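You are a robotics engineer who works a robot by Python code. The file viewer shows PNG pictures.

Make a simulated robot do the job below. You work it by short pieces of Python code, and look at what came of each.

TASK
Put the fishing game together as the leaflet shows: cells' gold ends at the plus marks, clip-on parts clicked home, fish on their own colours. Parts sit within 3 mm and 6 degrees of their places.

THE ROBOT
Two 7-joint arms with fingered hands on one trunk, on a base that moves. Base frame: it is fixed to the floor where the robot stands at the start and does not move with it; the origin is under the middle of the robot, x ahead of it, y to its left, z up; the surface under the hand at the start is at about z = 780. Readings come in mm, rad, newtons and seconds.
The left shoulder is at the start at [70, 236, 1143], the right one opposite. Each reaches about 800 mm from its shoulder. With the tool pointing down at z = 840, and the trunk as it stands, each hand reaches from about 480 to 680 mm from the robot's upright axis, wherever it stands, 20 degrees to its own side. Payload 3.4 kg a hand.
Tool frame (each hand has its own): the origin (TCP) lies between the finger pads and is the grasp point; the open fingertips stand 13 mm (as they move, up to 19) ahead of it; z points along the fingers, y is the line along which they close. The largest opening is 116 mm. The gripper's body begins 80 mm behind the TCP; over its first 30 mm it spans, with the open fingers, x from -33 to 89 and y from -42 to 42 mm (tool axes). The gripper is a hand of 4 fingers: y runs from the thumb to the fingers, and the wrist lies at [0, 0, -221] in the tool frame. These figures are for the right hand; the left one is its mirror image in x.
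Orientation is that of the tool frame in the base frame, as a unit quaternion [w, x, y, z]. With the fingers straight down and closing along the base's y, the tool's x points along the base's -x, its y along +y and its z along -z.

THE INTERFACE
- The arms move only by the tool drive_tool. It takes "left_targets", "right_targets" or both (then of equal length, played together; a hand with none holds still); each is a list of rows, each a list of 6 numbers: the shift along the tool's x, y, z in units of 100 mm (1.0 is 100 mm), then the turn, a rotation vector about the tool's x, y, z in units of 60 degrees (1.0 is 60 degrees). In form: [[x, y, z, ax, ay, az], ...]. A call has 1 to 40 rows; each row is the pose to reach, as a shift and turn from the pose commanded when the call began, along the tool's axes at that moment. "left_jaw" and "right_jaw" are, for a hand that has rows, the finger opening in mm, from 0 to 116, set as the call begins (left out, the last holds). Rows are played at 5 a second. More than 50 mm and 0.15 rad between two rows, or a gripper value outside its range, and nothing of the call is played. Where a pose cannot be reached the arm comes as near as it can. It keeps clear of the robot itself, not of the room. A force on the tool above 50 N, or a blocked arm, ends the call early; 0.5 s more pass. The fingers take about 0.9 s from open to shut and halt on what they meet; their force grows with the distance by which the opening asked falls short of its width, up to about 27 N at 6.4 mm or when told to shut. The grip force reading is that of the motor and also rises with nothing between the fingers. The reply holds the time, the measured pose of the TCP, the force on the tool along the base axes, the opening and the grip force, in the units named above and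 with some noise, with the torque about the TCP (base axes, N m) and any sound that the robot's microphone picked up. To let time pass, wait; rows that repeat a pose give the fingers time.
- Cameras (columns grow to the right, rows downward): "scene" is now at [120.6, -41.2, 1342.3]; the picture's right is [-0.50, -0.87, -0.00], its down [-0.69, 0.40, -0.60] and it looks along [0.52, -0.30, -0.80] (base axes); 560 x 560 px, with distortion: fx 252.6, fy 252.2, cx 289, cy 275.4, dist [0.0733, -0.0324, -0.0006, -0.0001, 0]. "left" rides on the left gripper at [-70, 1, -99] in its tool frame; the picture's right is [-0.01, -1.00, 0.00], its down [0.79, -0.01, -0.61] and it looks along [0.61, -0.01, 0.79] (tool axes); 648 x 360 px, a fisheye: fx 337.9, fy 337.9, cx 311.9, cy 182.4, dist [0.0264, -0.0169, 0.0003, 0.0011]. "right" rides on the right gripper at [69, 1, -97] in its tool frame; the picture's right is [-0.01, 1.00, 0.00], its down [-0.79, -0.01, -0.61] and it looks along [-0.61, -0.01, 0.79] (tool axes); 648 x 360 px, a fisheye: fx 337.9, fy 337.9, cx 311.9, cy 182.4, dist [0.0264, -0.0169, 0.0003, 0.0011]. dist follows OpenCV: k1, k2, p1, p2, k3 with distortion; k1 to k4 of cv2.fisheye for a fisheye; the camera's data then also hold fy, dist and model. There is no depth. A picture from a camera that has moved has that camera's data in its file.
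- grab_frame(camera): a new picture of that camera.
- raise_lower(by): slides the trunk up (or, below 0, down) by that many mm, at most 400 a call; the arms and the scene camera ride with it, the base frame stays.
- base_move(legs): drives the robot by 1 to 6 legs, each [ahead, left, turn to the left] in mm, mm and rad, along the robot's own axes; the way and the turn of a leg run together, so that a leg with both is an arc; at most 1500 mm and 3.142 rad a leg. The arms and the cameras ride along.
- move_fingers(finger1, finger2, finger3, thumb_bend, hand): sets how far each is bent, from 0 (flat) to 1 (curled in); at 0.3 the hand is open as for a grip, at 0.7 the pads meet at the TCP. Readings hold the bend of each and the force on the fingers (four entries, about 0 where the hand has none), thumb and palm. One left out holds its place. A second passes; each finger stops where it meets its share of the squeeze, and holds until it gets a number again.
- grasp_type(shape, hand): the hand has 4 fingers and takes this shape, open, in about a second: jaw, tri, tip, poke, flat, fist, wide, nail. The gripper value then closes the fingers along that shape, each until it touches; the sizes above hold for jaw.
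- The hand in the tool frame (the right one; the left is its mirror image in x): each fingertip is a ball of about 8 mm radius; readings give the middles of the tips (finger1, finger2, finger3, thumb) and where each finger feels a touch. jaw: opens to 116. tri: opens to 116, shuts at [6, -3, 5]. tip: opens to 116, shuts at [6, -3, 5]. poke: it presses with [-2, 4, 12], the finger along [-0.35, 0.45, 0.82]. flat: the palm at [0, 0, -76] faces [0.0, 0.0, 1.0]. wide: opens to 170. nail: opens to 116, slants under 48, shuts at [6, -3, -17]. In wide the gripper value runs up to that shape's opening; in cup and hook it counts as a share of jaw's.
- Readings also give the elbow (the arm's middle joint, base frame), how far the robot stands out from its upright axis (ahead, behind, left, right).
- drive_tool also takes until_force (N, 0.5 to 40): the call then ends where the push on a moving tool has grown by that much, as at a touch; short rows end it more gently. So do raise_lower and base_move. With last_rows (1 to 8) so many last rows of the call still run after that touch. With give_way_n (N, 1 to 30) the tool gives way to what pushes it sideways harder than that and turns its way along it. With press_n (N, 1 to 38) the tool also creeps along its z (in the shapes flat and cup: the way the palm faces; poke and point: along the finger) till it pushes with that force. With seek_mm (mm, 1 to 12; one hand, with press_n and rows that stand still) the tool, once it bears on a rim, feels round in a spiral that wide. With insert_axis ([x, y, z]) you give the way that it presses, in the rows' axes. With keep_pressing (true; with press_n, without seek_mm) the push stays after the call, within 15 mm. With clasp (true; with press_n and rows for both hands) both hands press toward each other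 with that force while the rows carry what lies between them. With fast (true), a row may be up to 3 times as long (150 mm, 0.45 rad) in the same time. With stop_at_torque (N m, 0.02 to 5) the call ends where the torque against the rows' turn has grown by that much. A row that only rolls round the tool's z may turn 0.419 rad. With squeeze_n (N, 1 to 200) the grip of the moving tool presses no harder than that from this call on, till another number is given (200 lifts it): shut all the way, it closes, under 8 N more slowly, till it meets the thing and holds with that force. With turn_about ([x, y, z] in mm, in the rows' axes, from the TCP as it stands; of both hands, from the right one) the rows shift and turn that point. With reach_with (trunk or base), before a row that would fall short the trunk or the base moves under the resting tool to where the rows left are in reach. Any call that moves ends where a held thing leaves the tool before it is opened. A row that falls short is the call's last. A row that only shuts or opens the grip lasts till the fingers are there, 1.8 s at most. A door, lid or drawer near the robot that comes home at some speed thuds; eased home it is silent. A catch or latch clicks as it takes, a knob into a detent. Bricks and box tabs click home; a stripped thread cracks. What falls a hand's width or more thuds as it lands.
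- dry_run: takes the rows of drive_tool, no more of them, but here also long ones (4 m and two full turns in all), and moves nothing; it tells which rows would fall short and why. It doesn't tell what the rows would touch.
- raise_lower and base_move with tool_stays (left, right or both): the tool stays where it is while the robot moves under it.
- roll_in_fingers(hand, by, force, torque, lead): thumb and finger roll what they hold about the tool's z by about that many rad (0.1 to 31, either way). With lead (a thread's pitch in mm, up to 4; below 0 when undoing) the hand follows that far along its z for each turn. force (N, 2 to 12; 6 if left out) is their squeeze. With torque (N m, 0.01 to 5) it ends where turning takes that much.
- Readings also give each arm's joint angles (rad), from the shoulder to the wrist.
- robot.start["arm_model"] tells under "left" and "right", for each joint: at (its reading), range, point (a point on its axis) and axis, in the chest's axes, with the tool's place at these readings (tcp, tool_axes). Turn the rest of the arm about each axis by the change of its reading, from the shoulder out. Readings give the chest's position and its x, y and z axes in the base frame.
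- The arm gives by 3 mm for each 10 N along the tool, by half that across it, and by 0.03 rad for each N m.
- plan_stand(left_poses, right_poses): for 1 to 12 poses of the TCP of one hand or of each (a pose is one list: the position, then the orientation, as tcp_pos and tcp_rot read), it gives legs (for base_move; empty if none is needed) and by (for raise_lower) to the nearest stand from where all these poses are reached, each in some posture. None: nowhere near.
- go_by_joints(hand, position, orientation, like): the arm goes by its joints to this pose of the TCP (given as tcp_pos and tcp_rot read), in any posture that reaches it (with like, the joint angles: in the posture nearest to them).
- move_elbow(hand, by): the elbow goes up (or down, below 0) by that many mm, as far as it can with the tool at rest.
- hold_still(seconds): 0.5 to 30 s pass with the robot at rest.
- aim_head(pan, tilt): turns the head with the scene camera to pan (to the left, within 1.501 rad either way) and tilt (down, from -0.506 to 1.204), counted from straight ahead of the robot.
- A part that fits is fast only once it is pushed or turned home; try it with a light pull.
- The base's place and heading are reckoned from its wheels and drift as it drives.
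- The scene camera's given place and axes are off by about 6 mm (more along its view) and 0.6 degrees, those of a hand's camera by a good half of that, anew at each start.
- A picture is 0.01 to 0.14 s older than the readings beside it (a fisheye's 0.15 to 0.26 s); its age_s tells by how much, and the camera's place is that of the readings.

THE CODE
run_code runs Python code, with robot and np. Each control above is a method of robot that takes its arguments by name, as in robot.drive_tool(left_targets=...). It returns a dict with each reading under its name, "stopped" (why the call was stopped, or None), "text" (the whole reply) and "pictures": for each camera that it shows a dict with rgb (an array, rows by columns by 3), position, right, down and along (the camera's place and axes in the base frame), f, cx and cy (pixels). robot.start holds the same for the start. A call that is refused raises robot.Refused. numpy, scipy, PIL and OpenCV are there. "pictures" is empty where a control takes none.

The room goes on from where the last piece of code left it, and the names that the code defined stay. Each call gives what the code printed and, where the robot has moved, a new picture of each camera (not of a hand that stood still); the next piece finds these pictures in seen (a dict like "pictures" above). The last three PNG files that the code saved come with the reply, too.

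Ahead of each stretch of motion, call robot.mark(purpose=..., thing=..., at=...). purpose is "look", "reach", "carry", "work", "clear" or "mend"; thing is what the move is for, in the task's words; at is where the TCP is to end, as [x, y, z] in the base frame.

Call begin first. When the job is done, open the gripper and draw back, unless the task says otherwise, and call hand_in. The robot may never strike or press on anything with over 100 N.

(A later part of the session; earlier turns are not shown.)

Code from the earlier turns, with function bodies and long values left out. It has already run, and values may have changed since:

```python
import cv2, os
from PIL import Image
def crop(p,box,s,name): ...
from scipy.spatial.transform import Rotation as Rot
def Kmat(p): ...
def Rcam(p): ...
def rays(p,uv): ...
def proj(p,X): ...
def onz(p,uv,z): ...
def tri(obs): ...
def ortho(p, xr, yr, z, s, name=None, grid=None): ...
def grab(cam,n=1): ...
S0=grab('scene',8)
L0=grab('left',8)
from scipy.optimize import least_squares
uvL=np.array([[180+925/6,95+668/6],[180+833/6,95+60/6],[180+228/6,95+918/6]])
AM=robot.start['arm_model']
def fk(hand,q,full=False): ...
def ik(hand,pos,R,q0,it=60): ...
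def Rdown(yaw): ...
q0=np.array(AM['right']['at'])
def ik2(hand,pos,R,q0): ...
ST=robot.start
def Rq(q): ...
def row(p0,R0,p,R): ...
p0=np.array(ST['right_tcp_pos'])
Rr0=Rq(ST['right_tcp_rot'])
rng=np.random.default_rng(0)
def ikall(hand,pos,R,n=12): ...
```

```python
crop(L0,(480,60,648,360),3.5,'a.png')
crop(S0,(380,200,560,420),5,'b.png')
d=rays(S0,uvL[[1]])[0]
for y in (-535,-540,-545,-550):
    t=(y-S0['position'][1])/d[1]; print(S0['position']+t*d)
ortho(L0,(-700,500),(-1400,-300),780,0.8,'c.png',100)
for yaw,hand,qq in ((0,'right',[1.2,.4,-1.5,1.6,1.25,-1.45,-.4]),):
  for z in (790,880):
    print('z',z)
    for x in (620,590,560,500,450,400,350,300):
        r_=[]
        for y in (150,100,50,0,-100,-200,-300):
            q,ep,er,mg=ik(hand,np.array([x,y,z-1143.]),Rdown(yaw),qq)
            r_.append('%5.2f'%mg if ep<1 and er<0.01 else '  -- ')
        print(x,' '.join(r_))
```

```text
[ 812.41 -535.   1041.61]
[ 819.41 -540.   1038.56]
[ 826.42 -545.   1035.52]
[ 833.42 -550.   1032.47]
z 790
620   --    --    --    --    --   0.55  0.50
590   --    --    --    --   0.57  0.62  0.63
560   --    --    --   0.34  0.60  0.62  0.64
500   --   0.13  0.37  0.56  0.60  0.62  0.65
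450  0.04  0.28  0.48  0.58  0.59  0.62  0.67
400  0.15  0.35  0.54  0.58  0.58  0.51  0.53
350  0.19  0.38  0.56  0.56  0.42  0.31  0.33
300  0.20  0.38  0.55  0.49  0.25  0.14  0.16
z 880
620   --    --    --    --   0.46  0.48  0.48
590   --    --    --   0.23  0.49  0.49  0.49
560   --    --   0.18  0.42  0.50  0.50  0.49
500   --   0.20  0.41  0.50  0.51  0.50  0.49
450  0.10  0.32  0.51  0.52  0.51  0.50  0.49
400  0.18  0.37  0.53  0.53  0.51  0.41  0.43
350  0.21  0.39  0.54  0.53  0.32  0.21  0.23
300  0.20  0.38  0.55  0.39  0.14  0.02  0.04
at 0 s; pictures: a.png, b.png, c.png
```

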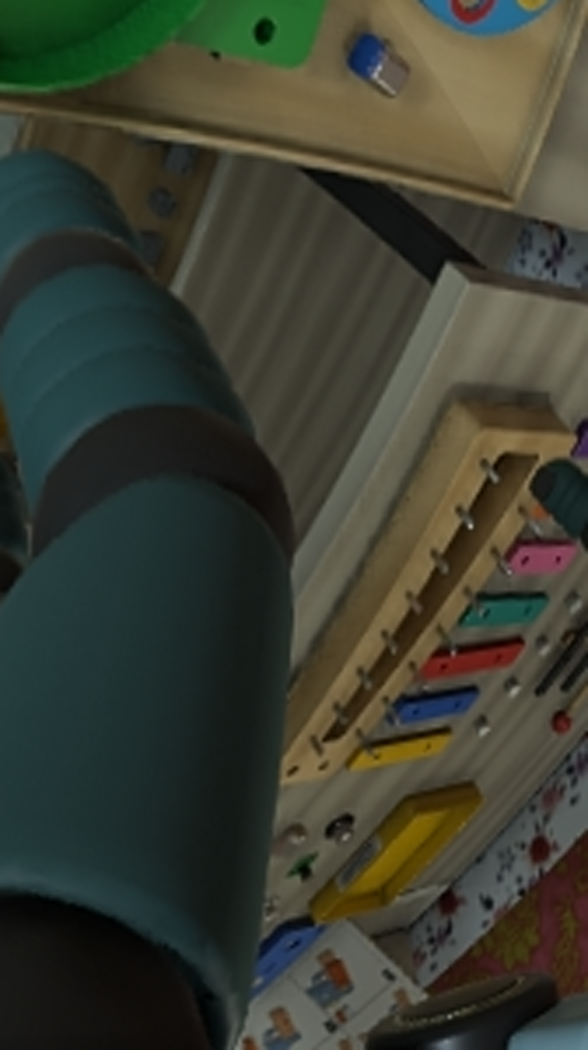

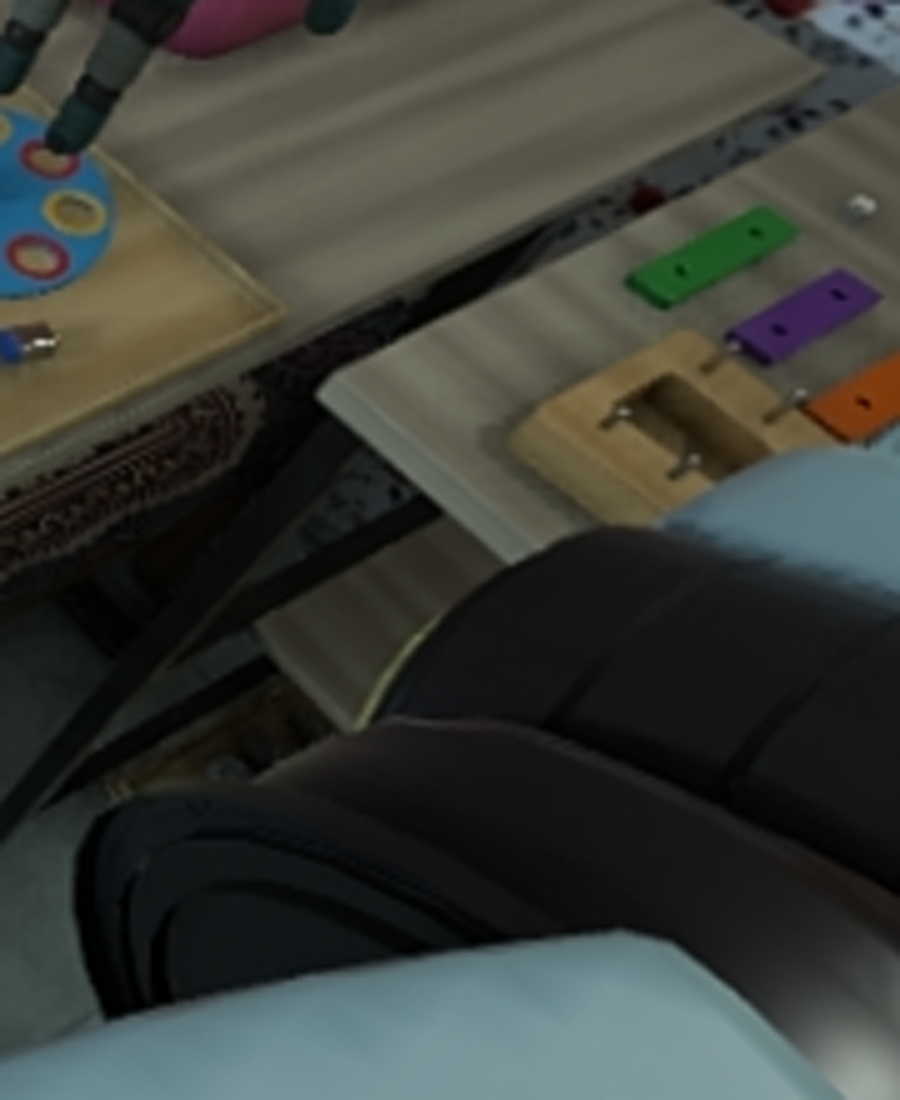

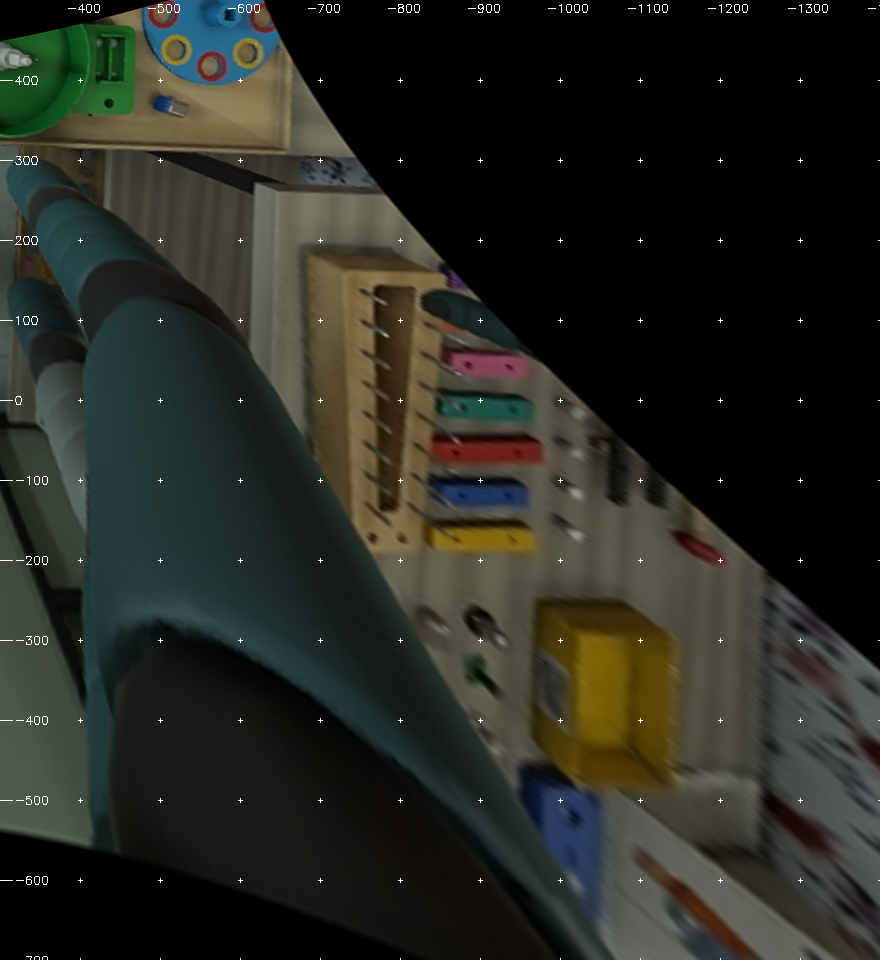

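```python
LAST={}
def upd(r,show=True,hand=None):
    global LAST
    LAST=r
    if show:
        for h in ([hand] if hand else ['left','right']):
            print(h,'pos',np.array(r[h+'_tcp_pos']),'q',r[h+'_tcp_rot'],'F',r[h+'_wrist_force'],'w',r[h+'_gripper_width'],'gf',r[h+'_grasp_force'])
        if r.get('stopped'): print('STOPPED',r['stopped'])
    return r
robot.mark(purpose='reach',thing='stand in front of the fishing game',at=[480,-365,1097])
r=upd(robot.base_move(legs=[[75,-290,0]]))
r=upd(robot.aim_head(pan=0.0,tilt=0.98))
print(r['text'])
```

```text
left pos [ 481.1 -368.2 1098.4] q [-0.001, 0.002, 1.0, -0.001] F [0.2, -0.4, -0.3] w 115.9 gf 0.0
right pos [ 424.  -748.4 1035.5] q [-0.001, 0.001, 1.0, -0.001] F [0.5, -0.3, -0.4] w 115.9 gf 0.0
left pos [ 482.8 -370.9 1098.2] q [-0.002, 0.002, 1.0, 0.001] F [0.1, -0.4, 0.2] w 115.9 gf 0.1
right pos [ 424.2 -753.3 1032.9] q [-0.001, 0.002, 1.0, 0.001] F [-0.1, -0.4, 0.2] w 115.9 gf 0.1
t: 3.7
left_tcp_pos: [482.8, -370.9, 1098.2]
left_tcp_rot: [-0.002, 0.002, 1.0, 0.001]
left_wrist_force: [0.1, -0.4, 0.2]
left_ft_torque: [-0.01, 0.01, 0.01]
left_gripper_width: 115.9
left_grasp_force: 0.1
left_shape: jaw
left_bend: [0.3, 0.3, 0.3, 0.3]
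left_finger forces: [0.0, 0.0, 0.0, 0.0, 0.0, 0.0]
left_fingertips: [[-19.1, 65.6, 5.1], [18.7, 66.0, 4.6], [19.1, -65.9, 4.9], [-18.8, -66.7, 4.7]]
left_joint angles: [1.778, -0.024, -1.236, 1.347, -1.431, 1.934, -0.138]
left_elbow: [413.8, -95.3, 1207.6]
right_tcp_pos: [424.2, -753.3, 1032.9]
right_tcp_rot: [-0.001, 0.002, 1.0, 0.001]
right_wrist_force: [-0.1, -0.4, 0.2]
right_ft_torque: [-0.02, 0.0, -0.01]
right_gripper_width: 115.9
right_grasp_force: 0.1
right_shape: jaw
right_bend: [0.3, 0.3, 0.3, 0.3]
right_finger forces: [0.1, 0.1, 0.0, 0.1, 0.0, 0.1]
right_fingertips: [[18.7, 66.0, 5.6], [-18.8, 66.3, 5.0], [-19.1, -65.8, 5.5], [18.9, -65.9, 4.7]]
right_joint angles: [-0.557, 1.44, 0.995, 1.958, 1.63, -2.014, -1.265]
right_elbow: [153.7, -805.0, 1123.7]
trunk travel left (down, up): [-650.0, 290.0]
robot x, y, heading: [77.5, -297.6, -0.005]
stands out: [500.0, 263.0, 293.0, 572.0]
chest position: [81.6, -296.9, 1143.2]
chest axes: [[1.0, -0.0042, -0.0022], [0.0042, 1.0, 0.002], [0.0022, -0.002, 1.0]]
head pan, tilt: [0.0, 0.979]
at 4 s; pictures: scene, right, left
```

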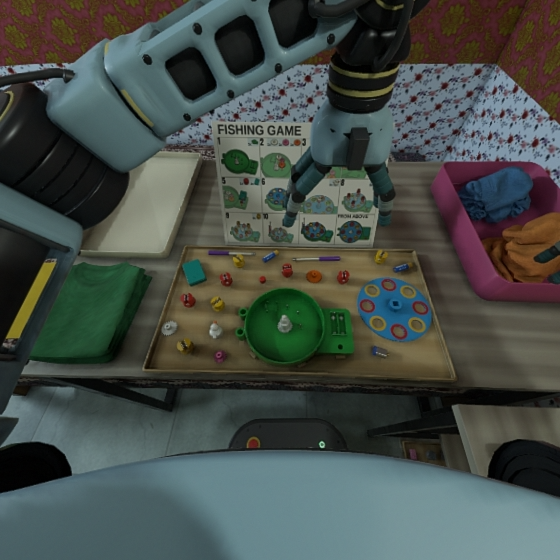

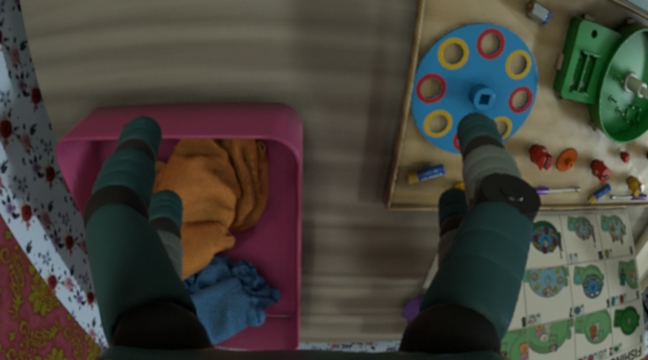

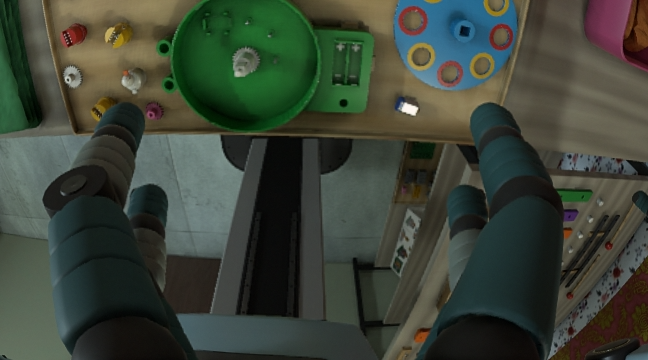

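```python
r=robot.grab_frame(camera='left'); print(r.keys()); print(r.get('text'))
for i in range(5):
    p=robot.grab_frame(camera='left')['pictures']['left']; print(p['position'],np.round(p['along'],4).tolist(),np.round(p['right'],4).tolist())
S1=grab('scene',8); L1=grab('left',6); R1=grab('right',6)
crop(L1,(40,0,540,150),2.6,'a.png')
ortho(S1,(320,700),(-680,20),778,1.8,'b.png',50)
crop(S1,(205,110,395,255),6,'c.png')
```

```text
dict_keys(['stopped', 'text', 'taken', 'pictures'])
taken
[ 553.6 -371.7 1196.7] [-0.6074, -0.0026, -0.7944] [0.005, -1.0, -0.0004]
[ 553.6 -371.7 1196.7] [-0.6074, -0.0026, -0.7944] [0.005, -1.0, -0.0004]
[ 553.6 -371.7 1196.7] [-0.6074, -0.0026, -0.7944] [0.005, -1.0, -0.0004]
[ 553.6 -371.7 1196.7] [-0.6074, -0.0026, -0.7944] [0.005, -1.0, -0.0004]
[ 553.6 -371.7 1196.7] [-0.6074, -0.0026, -0.7944] [0.005, -1.0, -0.0004]
at 4 s; pictures: a.png, b.png, c.png
```

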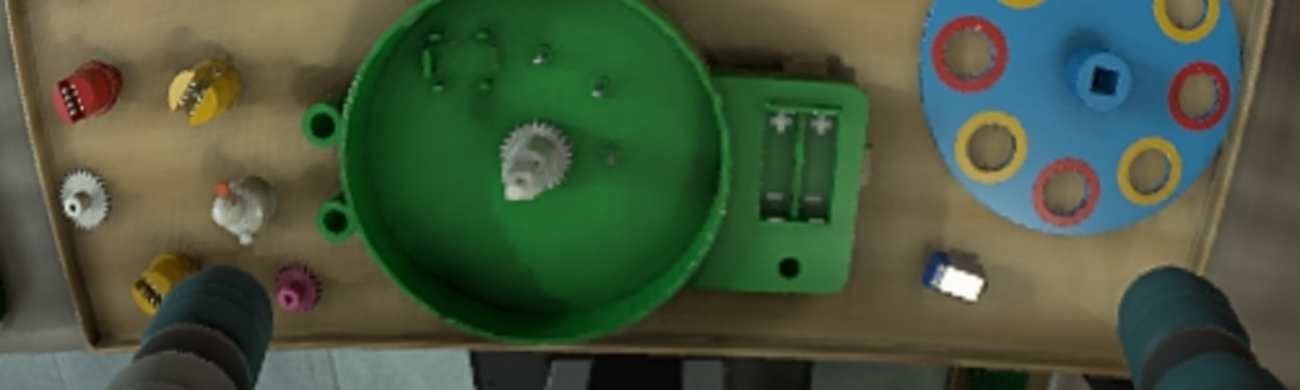

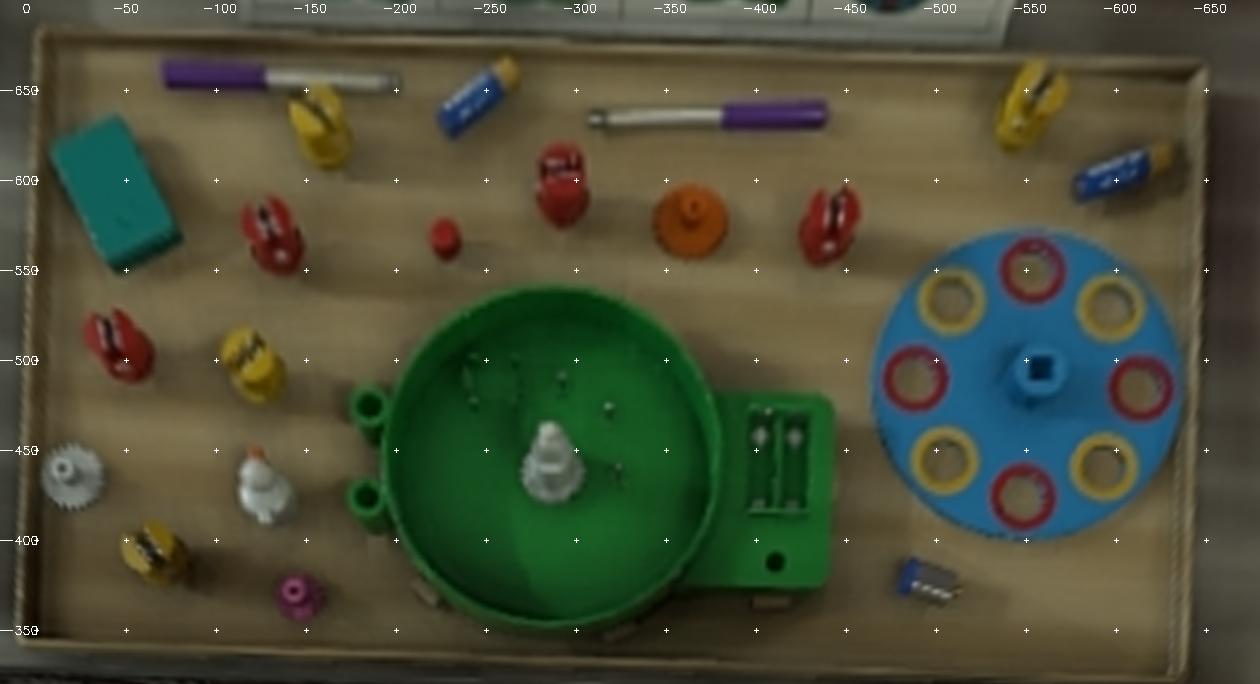

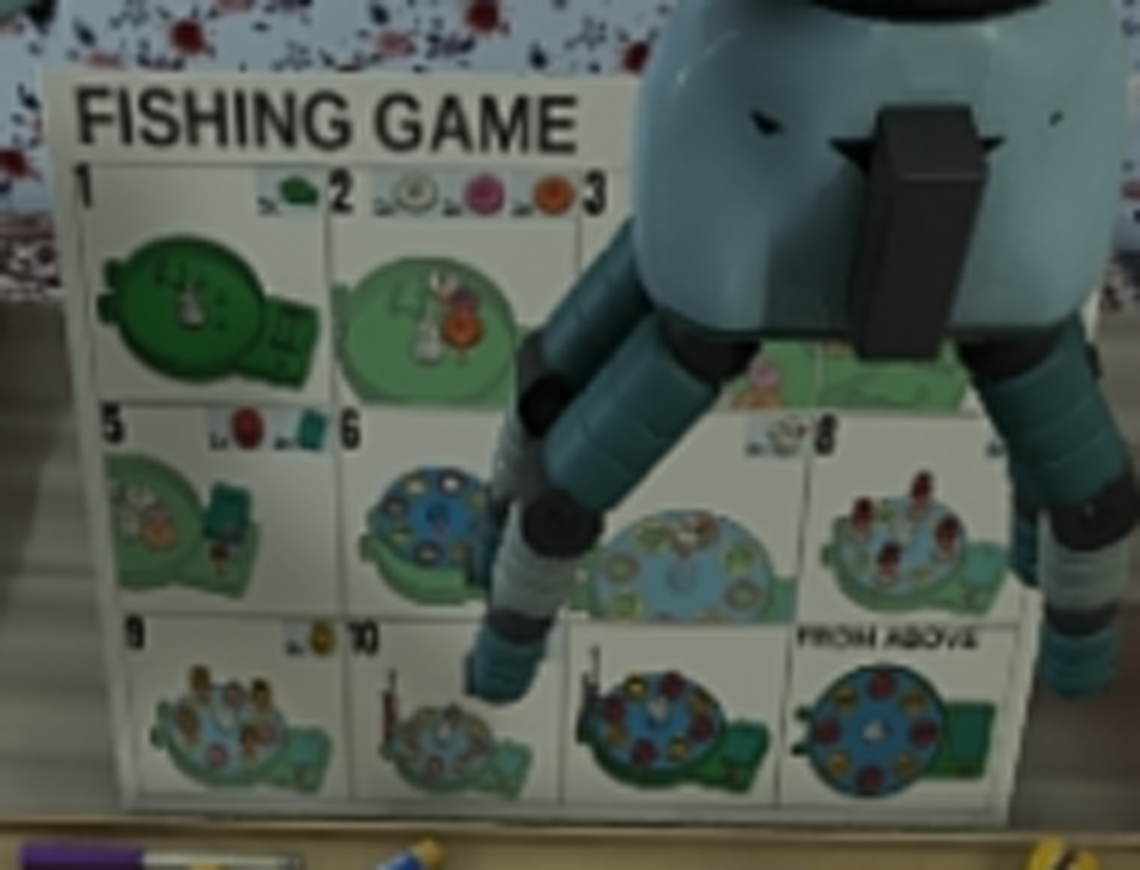

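```python
def quat(R):
    q=Rot.from_matrix(R).as_quat(); return [float(q[3]),float(q[0]),float(q[1]),float(q[2])]
def Rax(ax,deg):
    ax=np.array(ax,float); return Rot.from_rotvec(ax/np.linalg.norm(ax)*np.radians(deg)).as_matrix()
CAMT={'left':np.array([-70,1,-99.]),'right':np.array([69,1,-97.])}
def chest():
    return np.array(LAST['chest position']),np.array(LAST['chest axes']).T
def ikw(hand,p,R,q0=None):
    c,A=chest(); q0=LAST[hand+'_joint angles'] if q0 is None else q0
    return ik(hand,A.T@(np.array(p,float)-c),A.T@R,q0)
LB=np.array([683,-330,778.]); Lu=np.array([np.sin(np.radians(28)),0,np.cos(np.radians(28))]); Ln=np.array([-Lu[2],0,Lu[0]])
def lookpose(y,h,dist,yaw=0):
    R=Rax([0,0,1],yaw)@Rax([0,1,0],-24.5)@Rdown(180)
    tgt=LB+Lu*h; tgt[1]=y
    al=R@np.array([0.61,0,0.79]); cam=tgt-al*dist
    return cam-R@CAMT['left'],R
QN=[1.2,.4,-1.5,1.6,1.25,-1.45,-.4]
p,R=lookpose(-430,140,220,-10); print(p,ikw('left',p,R,QN))
p2,R2=lookpose(-230,140,220,0); print(p2,ikw('left',p2,R2,QN))
q=ikw('left',p,R,QN)[0]
robot.mark(purpose='look',thing='the leaflet',at=p.tolist())
r=upd(robot.go_by_joints(hand='left',position=p.tolist(),orientation=quat(R),like=q.tolist()))
print(r['left_joint angles'])
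LA=grab('left',8)
Image.fromarray(cv2.resize(LA['rgb'][::-1,::-1].copy(),None,fx=2.4,fy=2.4,interpolation=cv2.INTER_CUBIC)).save('a.png')
```

```text
[ 660.82 -413.48  943.05] (array([ 1.54, -0.17, -1.52,  0.95,  1.16, -1.36, -0.59]), np.float64(1.8419372902394174e-13), np.float64(5.264943518444178e-16), np.float64(0.22648753502704946))
[ 659.29 -229.    943.05] (array([ 1.54,  0.44, -1.53,  1.56,  1.16, -1.41, -0.42]), np.float64(1.3406493525361332e-13), np.float64(6.31331010509999e-16), np.float64(0.5934666031070552))
left pos [ 662.  -415.8  941.8] q [0.017, 0.974, -0.085, 0.212] F [0.0, -0.3, -0.1] w 116.0 gf 0.0
right pos [ 424.2 -753.3 1032.9] q [-0.001, 0.002, 1.0, 0.001] F [-0.4, 0.4, 0.6] w 115.9 gf 0.1
[1.508, -0.173, -1.463, 0.956, 1.1, -1.382, -0.593]
at 7 s; pictures: scene, left, a.png
```

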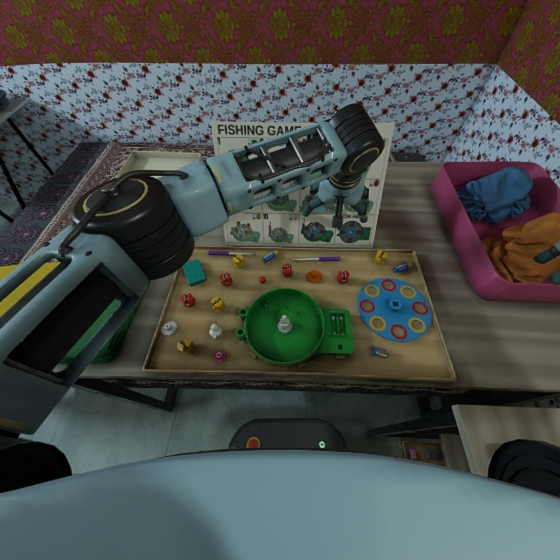

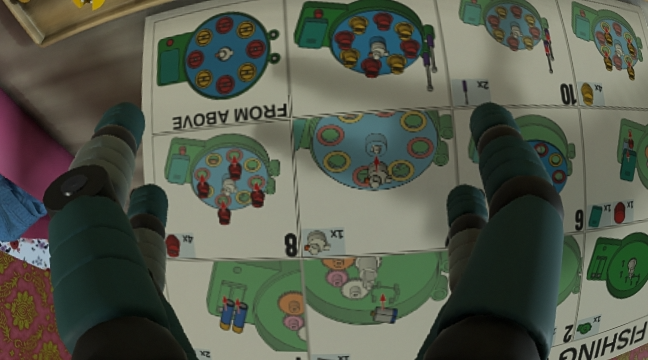

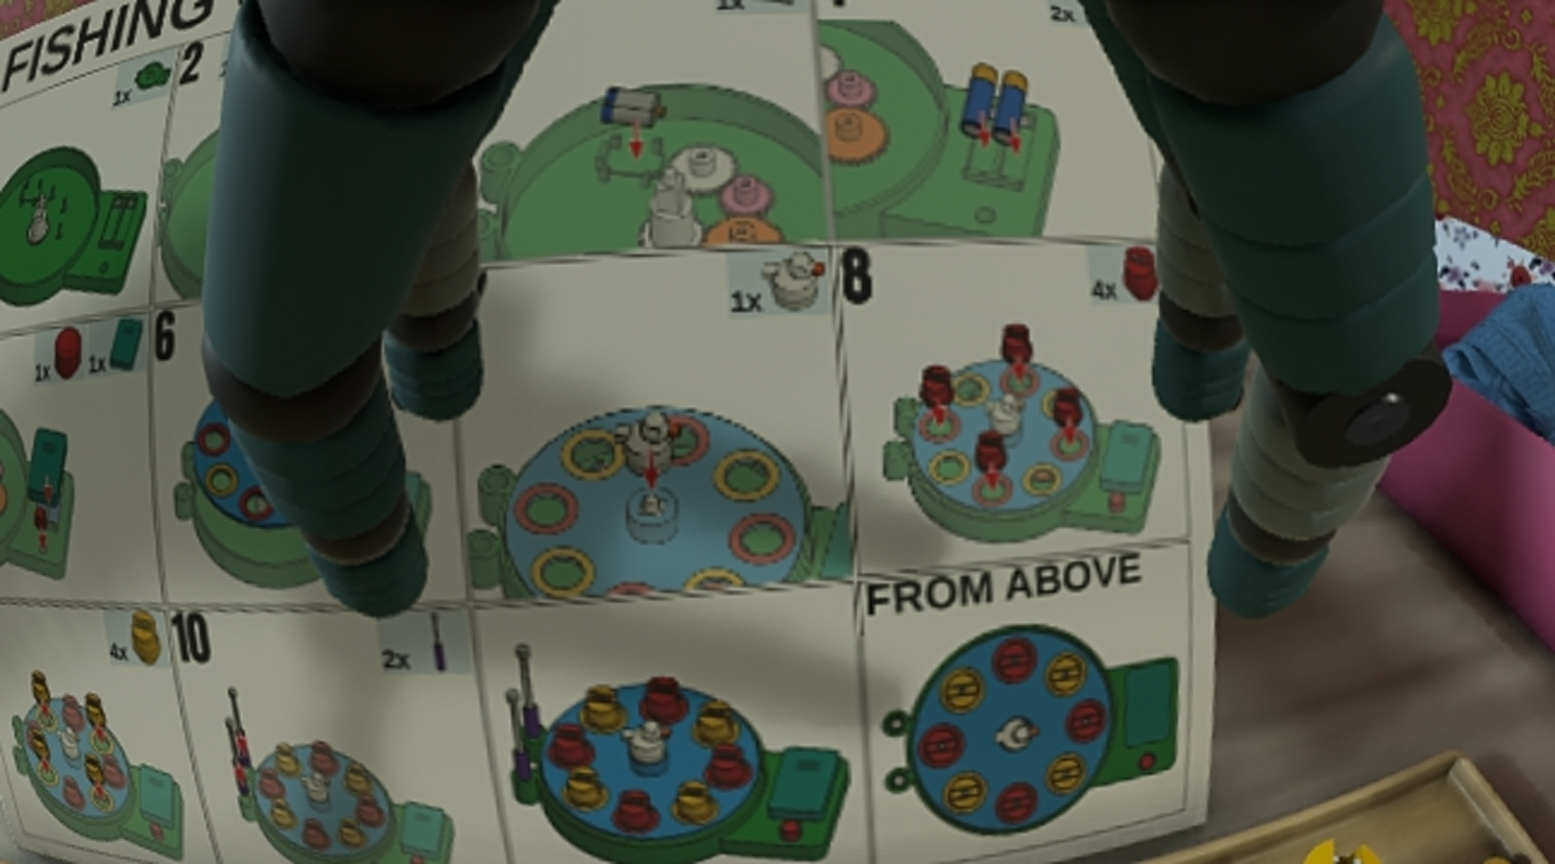

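```python
def planeview(p,O,U,V,ur,vr,s,name=None,gain=1.0):
    us=np.arange(ur[0],ur[1],1/s); vs=np.arange(vr[1],vr[0],-1/s)
    A,B=np.meshgrid(us,vs); X=O+A.ravel()[:,None]*U+B.ravel()[:,None]*V
    uv=proj(p,X).astype(np.float32)
    im=cv2.remap(np.ascontiguousarray(p['rgb']),uv[:,0].reshape(A.shape),uv[:,1].reshape(A.shape),cv2.INTER_LANCZOS4)
    im=np.clip(im.astype(float)*gain,0,255).astype(np.uint8)
    if name: Image.fromarray(im).save(name)
    return im
Lr=np.array([-0.03,-1,0]);Lr/=np.linalg.norm(Lr)
planeview(LA,LB,Lr,Lu,(-5,215),(0,100),7,'a.png',1.6)
planeview(LA,LB,Lr,Lu,(-5,215),(80,180),7,'b.png',1.5)
planeview(LA,LB,Lr,Lu,(-5,215),(165,265),7,'c.png',1.5)
```

```text
at 7 s; pictures: a.png, b.png, c.png
```

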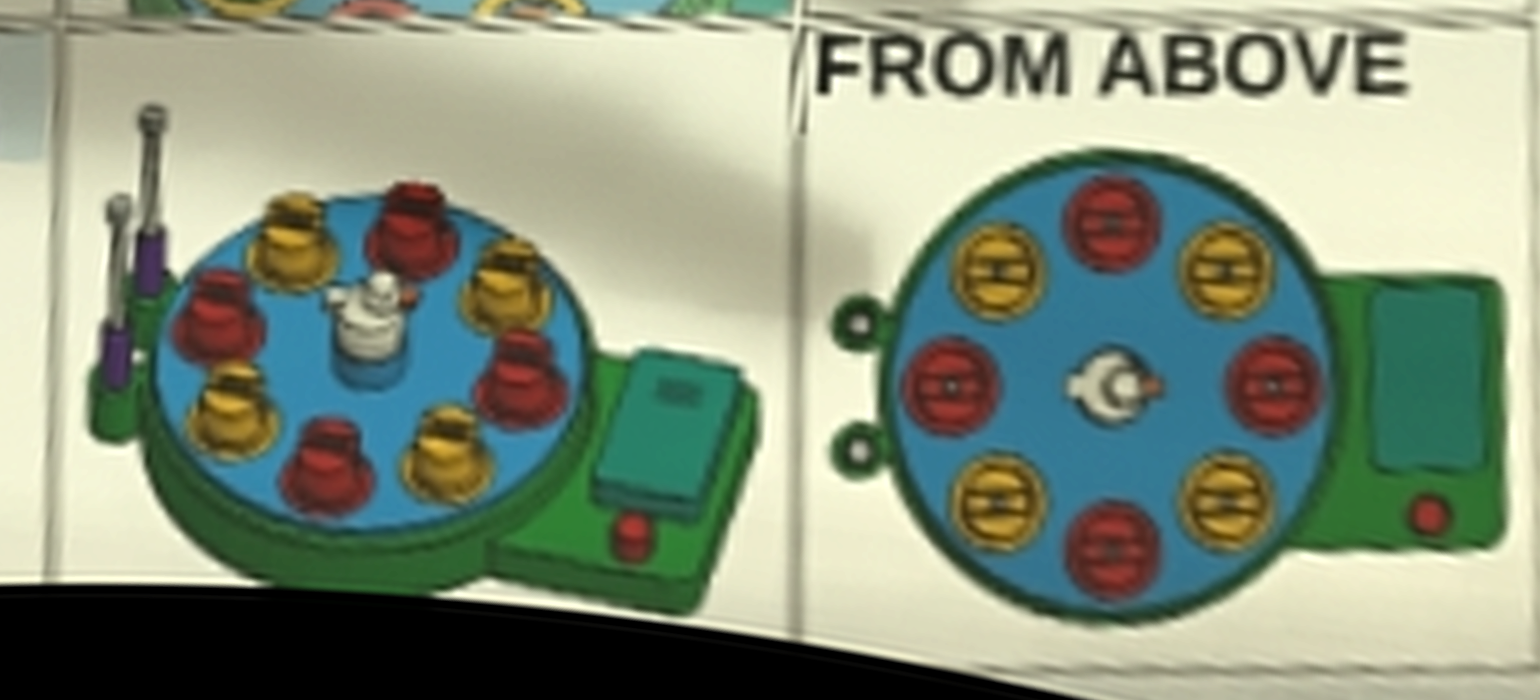

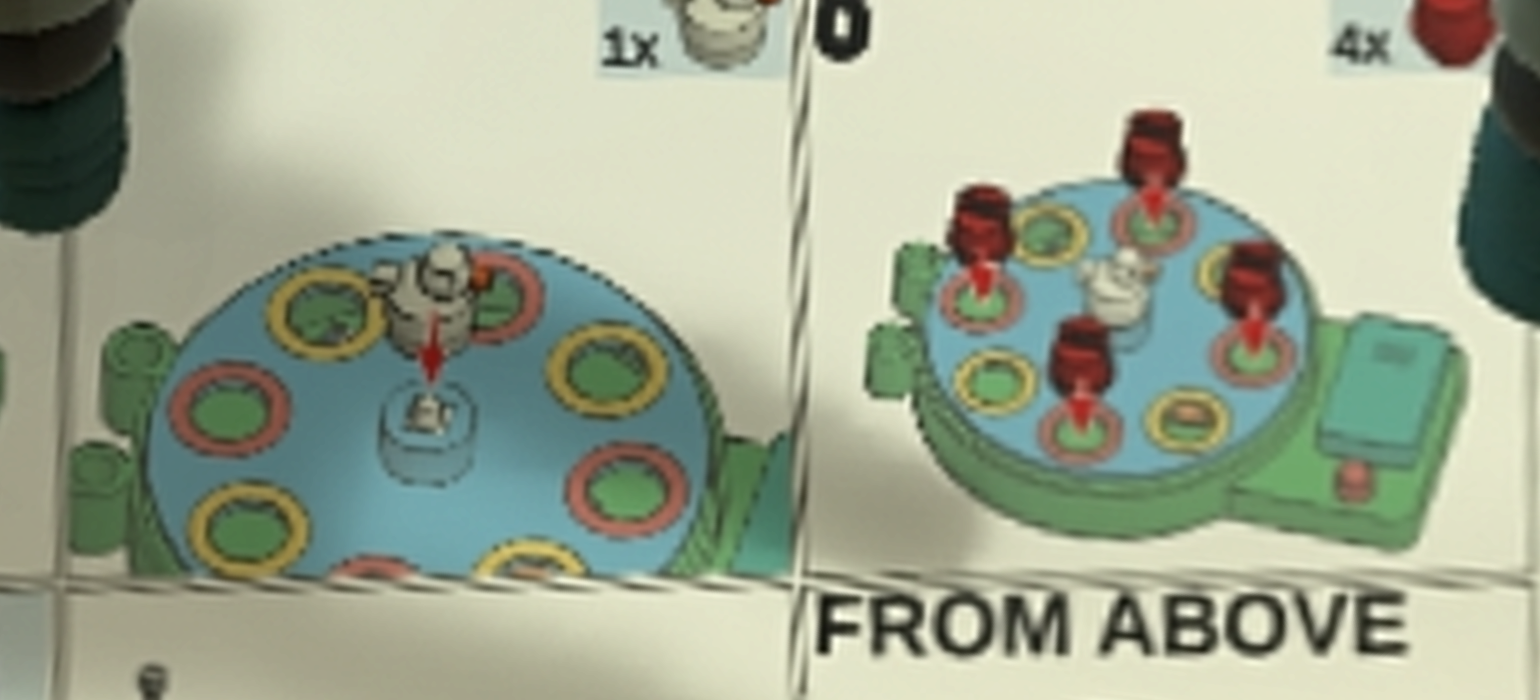

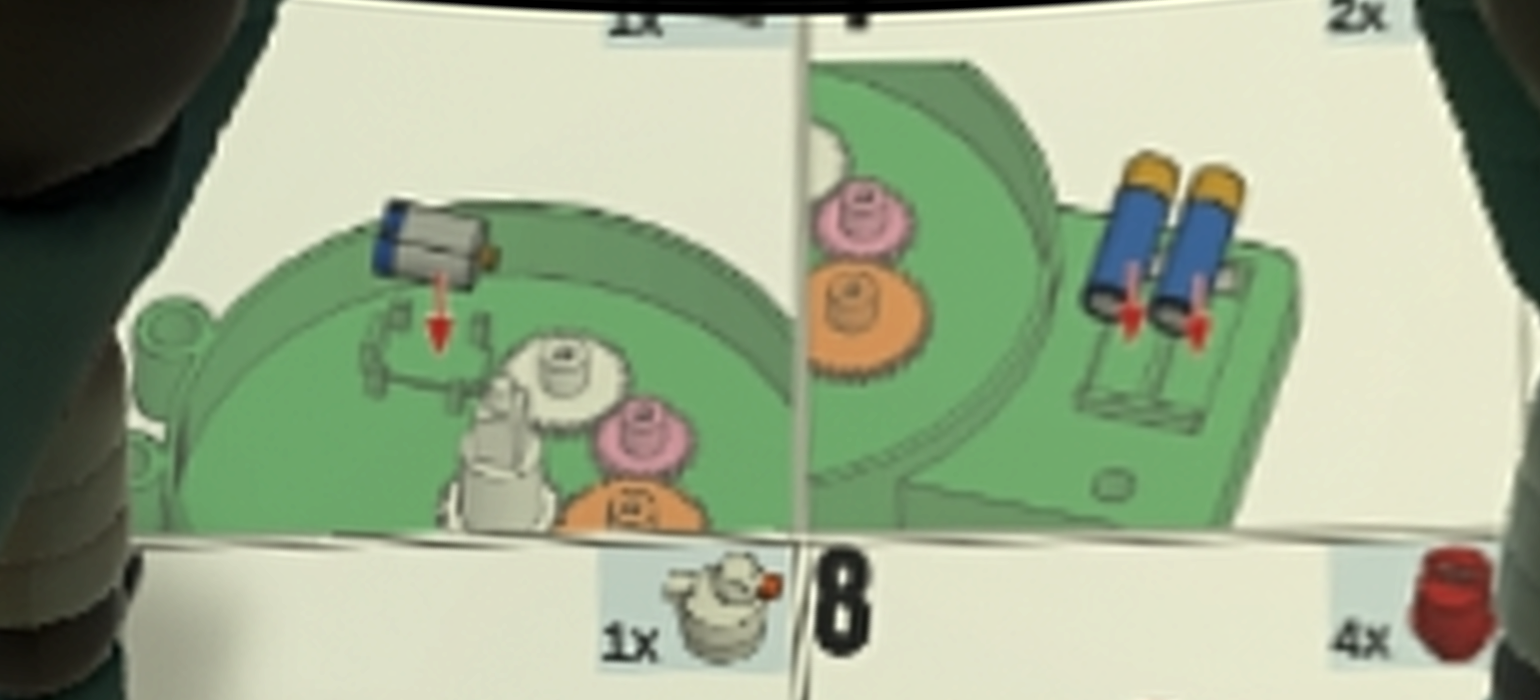

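```python
from scipy.spatial.transform import Slerp
def pose(hand): return np.array(LAST[hand+'_tcp_pos'],float),Rq(LAST[hand+'_tcp_rot'])
def path(p0,R0,wps,step=40,astep=0.13,blend=25,ease=True):
    # polyline with rounded corners, sampled evenly with ease in and out
    P=[np.array(p0,float)]+[np.array(w[0],float) for w in wps]; Rs=[R0]
    for w in wps: Rs.append(Rs[-1] if w[1] is None else w[1])
    seg=[max(np.linalg.norm(P[i+1]-P[i])/step,Rot.from_matrix(Rs[i].T@Rs[i+1]).magnitude()/astep,1e-3) for i in range(len(wps))]
    S=np.r_[0,np.cumsum(seg)]; sl=Slerp(S,Rot.from_matrix(np.array(Rs))); P=np.array(P)
    lin=lambda s:np.array([np.interp(s,S,P[:,k]) for k in range(3)])
    def at(s):
        for i in range(1,len(P)-1):
            l0=np.linalg.norm(P[i]-P[i-1]); l1=np.linalg.norm(P[i+1]-P[i])
            if l0<1 or l1<1: continue
            a=seg[i-1]*min(0.5,blend/l0); b=seg[i]*min(0.5,blend/l1)
            if S[i]-a<s<S[i]+b:
                u=(s-S[i]+a)/(a+b); return (1-u)**2*lin(S[i]-a)+2*u*(1-u)*P[i]+u*u*lin(S[i]+b)
        return lin(s)
    n=max(1,int(np.ceil(S[-1]+(1.4 if ease and S[-1]>0.6 else 0))))
    while True:
        w=np.ones(n)
        if ease and n>=3: w[0]=0.55; w[-1]=0.35; w[-2]=min(w[-2],0.75)
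        ss=np.minimum(np.cumsum(w)/w.sum()*S[-1],S[-1])
        out=[(at(s),sl(s).as_matrix()) for s in ss]; prev=(P[0],R0); ok=True
        for o in out:
            if np.linalg.norm(o[0]-prev[0])>48 or Rot.from_matrix(prev[1].T@o[1]).magnitude()>0.145: ok=False
            prev=o
        if ok: return out
        n+=1
def rows_for(hand,wps,**k):
    p0,R0=pose(hand); return [[float(v) for v in row(p0,R0,p,R)] for p,R in path(p0,R0,wps,**k)]
def go(hand,wps,jaw=None,step=40,astep=0.13,blend=25,ease=True,dry=True,hold=0,**kw):
    rows=rows_for(hand,wps,step=step,astep=astep,blend=blend,ease=ease); rows+=[rows[-1]]*hold
    if dry:
        t=robot.dry_run(**{hand+'_targets':rows})['text']
        if 'every row is in reach' not in t: print('DRY:',t); raise RuntimeError('not in reach')
    a={hand+'_targets':rows}
    if jaw is not None: a[hand+'_jaw']=float(jaw)
    r=robot.drive_tool(**a,**kw); upd(r,hand=hand)
    p,R=pose(hand); Rt=[w[1] for w in wps if w[1] is not None]
    print('  rows',len(rows),'t',r['t'],'err',p-np.array(wps[-1][0]),(np.degrees(Rot.from_matrix(R@Rt[-1].T).as_rotvec()) if Rt else ''),'q',r[hand+'_joint angles'])
    return r
p2,R2=lookpose(-235,175,200,0)
robot.mark(purpose='look',thing='the leaflet',at=p2.tolist())
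r=go('left',[(p2,R2)])
print(r['text'])
LB2=grab('left',6)
planeview(LB2,LB,Lr,Lu,(-215,5),(0,100),7,'a.png',1.6)
planeview(LB2,LB,Lr,Lu,(-215,5),(80,180),7,'b.png',1.5)
planeview(LB2,LB,Lr,Lu,(-215,5),(165,265),7,'c.png',1.5)
```

```text
left pos [ 693.6 -231.7  965.8] q [0.001, 0.977, -0.002, 0.212] F [-0.4, -0.3, 0.3] w 116.0 gf 0.1
  rows 7 t 10.0 err [0.23 2.3  1.16] [-0.06  0.01 -0.25] q [1.511, 0.363, -1.412, 1.384, 1.126, -1.466, -0.559]
t: 10.0
left_tcp_pos: [693.6, -231.7, 965.8]
left_tcp_rot: [0.001, 0.977, -0.002, 0.212]
left_wrist_force: [-0.4, -0.3, 0.3]
left_ft_torque: [0.0, 0.01, -0.03]
left_gripper_width: 116.0
left_grasp_force: 0.1
left_shape: jaw
left_bend: [0.3, 0.3, 0.3, 0.3]
left_finger forces: [0.0, 0.0, 0.0, 0.0, 0.1, 0.0]
left_fingertips: [[-19.1, 65.6, 5.1], [18.7, 66.0, 4.6], [19.1, -65.9, 4.9], [-18.8, -66.7, 4.7]]
left_joint angles: [1.511, 0.363, -1.412, 1.384, 1.126, -1.466, -0.559]
left_elbow: [413.8, 12.3, 1134.8]
right_tcp_pos: [424.4, -753.0, 1033.2]
right_tcp_rot: [-0.001, 0.002, 1.0, 0.001]
right_wrist_force: [0.5, 0.4, 0.4]
right_ft_torque: [0.0, 0.0, 0.02]
right_gripper_width: 115.9
right_grasp_force: 0.1
right_shape: jaw
right_bend: [0.3, 0.3, 0.3, 0.3]
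right_finger forces: [0.0, 0.0, 0.0, 0.1, 0.1, 0.0]
right_fingertips: [[18.7, 66.0, 5.6], [-18.8, 66.3, 5.0], [-19.1, -65.8, 5.5], [18.9, -65.9, 4.7]]
right_joint angles: [-0.557, 1.438, 0.995, 1.958, 1.63, -2.014, -1.267]
right_elbow: [153.7, -805.0, 1123.7]
left joints allow a turn about the tool's z of: [2.443, -4.189]
trunk travel left (down, up): [-650.0, 290.0]
robot x, y, heading: [77.5, -297.6, -0.005]
stands out: [645.0, 263.0, 374.0, 571.0]
chest position: [81.6, -295.4, 1143.1]
chest axes: [[1.0, -0.0042, -0.0025], [0.0042, 1.0, 0.0013], [0.0025, -0.0014, 1.0]]
head pan, tilt: [0.0, 0.979]
at 10 s; pictures: scene, left, a.png, b.png, c.png
```

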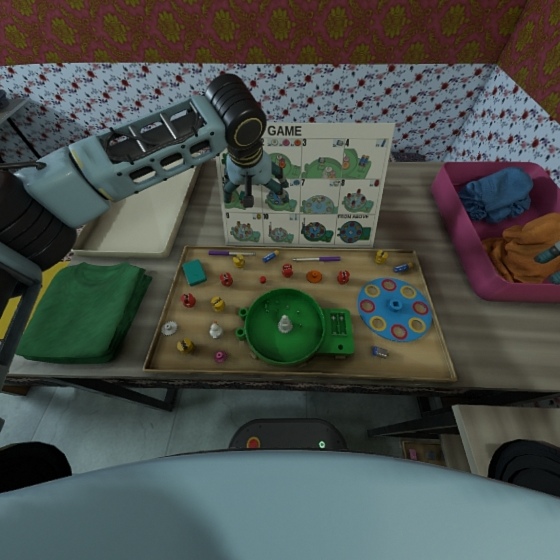

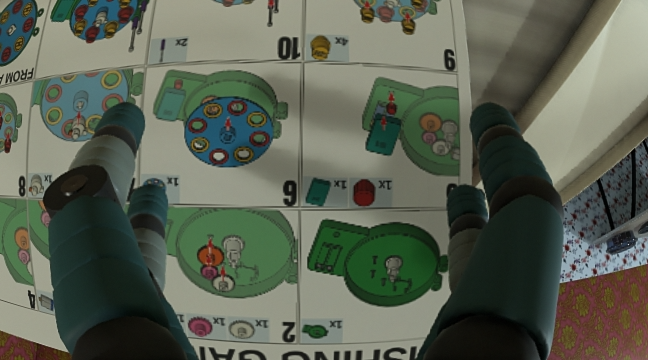

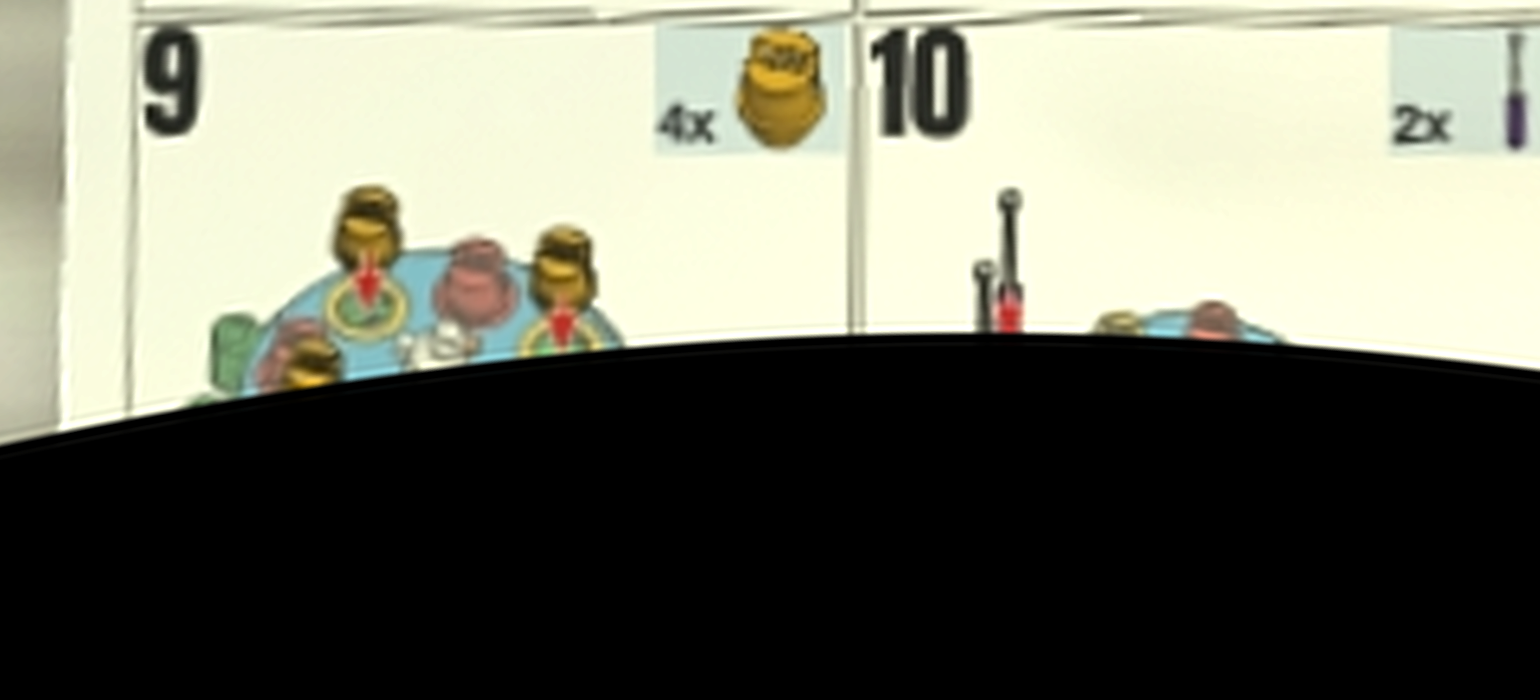

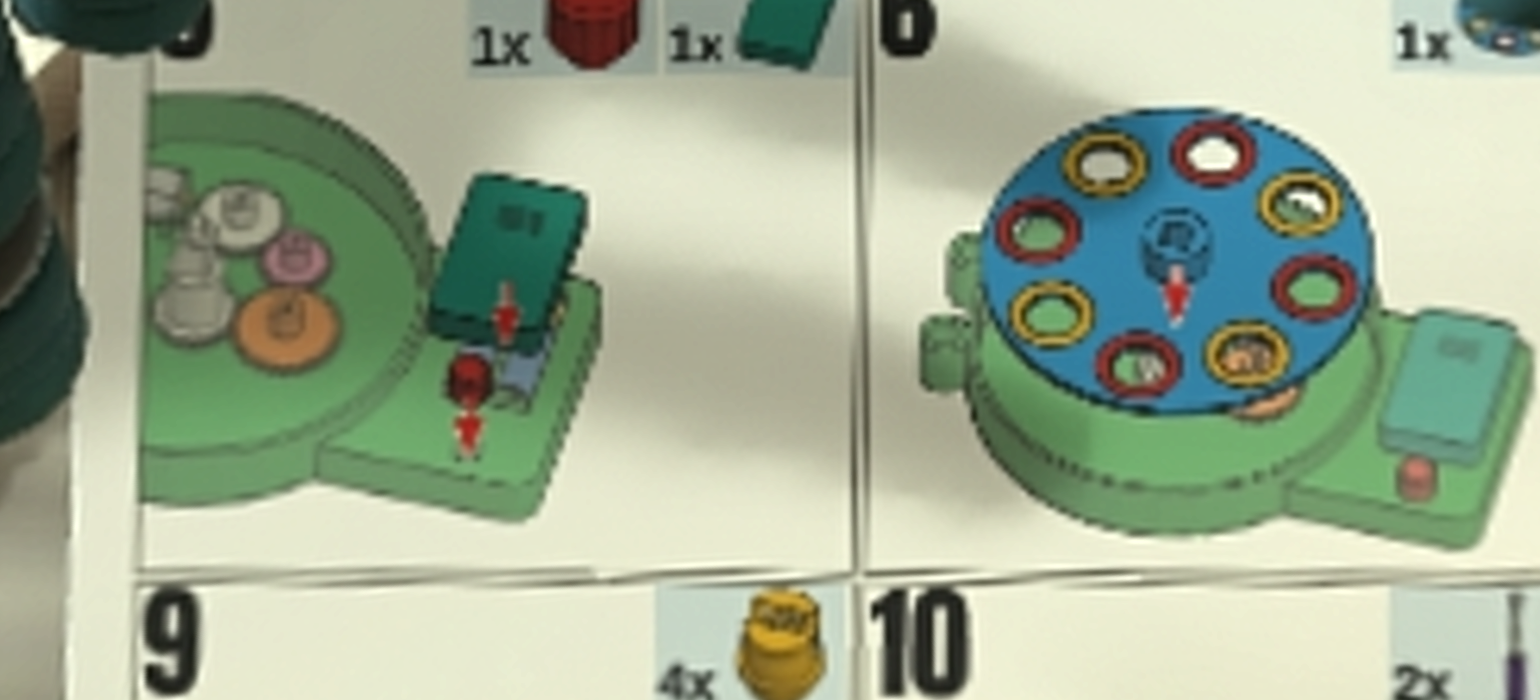

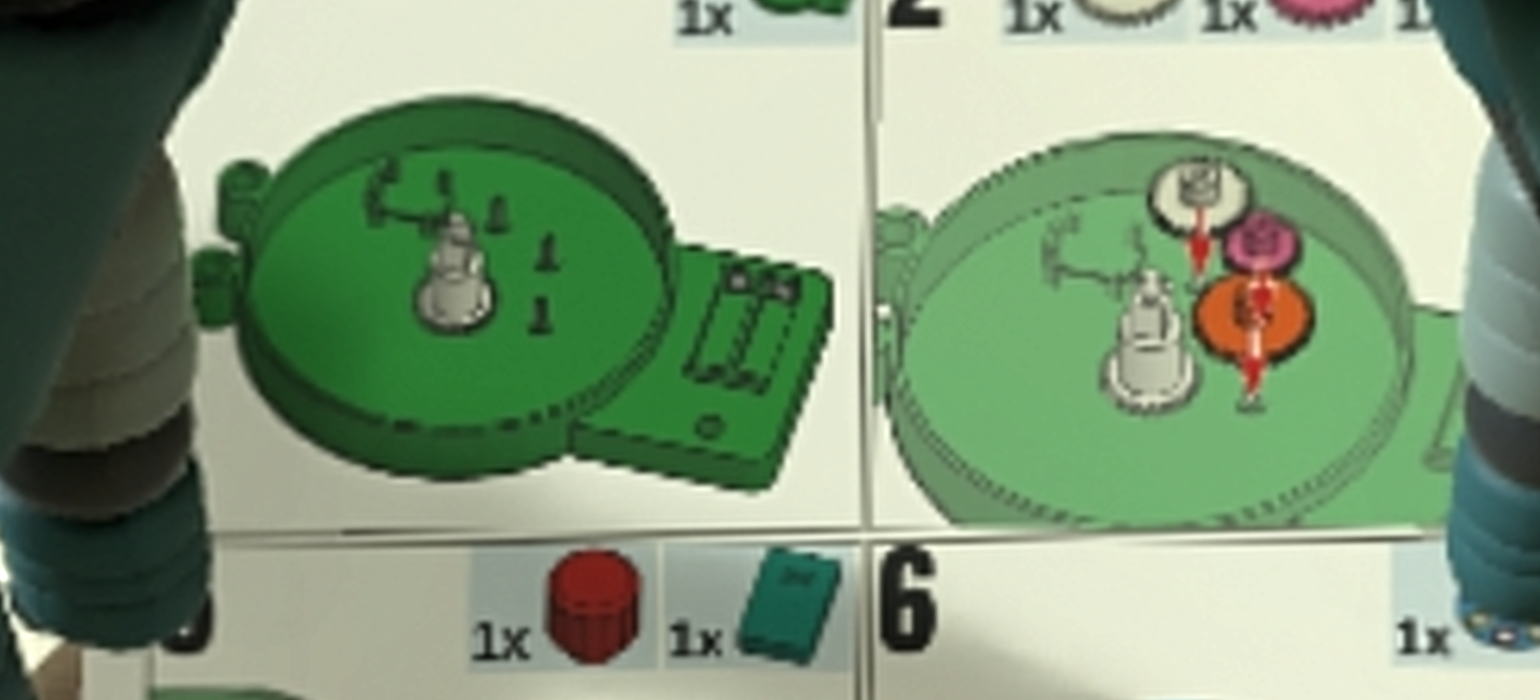

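```python
def RD(hand,phi): return Rdown(phi+(180 if hand=='left' else 0))
robot.mark(purpose='reach',thing='white gear',at=[438,-22,795])
r=go('left',[([440,-30,900],RD('left',-90))])
r=upd(robot.grasp_type(shape='tip',hand='left'),hand='left')
print(r['left_fingertips'],r['left_bend'])
L2=grab('left',4)
def big(p,name='a.png',s=2.2,gain=1.3,flip=False):
    im=p['rgb'][::-1,::-1] if flip else p['rgb']
    im=np.clip(im.astype(float)*gain,0,255).astype(np.uint8)
    Image.fromarray(cv2.resize(im,None,fx=s,fy=s,interpolation=cv2.INTER_CUBIC)).save(name)
big(L2)
```

```text
left pos [438.1 -30.6 899.8] q [0.001, 0.709, -0.705, 0.0] F [-0.3, -1.1, 0.0] w 116.0 gf 0.0
  rows 14 t 13.3 err [-1.9 -0.6 -0.2] [-0.08  0.08  0.32] q [1.37, 1.349, -1.435, 2.299, 1.499, -1.555, -2.185]
left pos [438.  -30.7 899.8] q [0.001, 0.709, -0.705, -0.001] F [-0.1, -0.1, 0.8] w 116.0 gf 0.3
[[-19.1, 65.6, 5.1], [18.7, 66.0, 4.6], [19.1, -65.9, 4.9], [-18.8, -66.7, 4.7]] [0.3, 0.3, 0.3, 0.3]
at 14 s; pictures: scene, left, a.png
```

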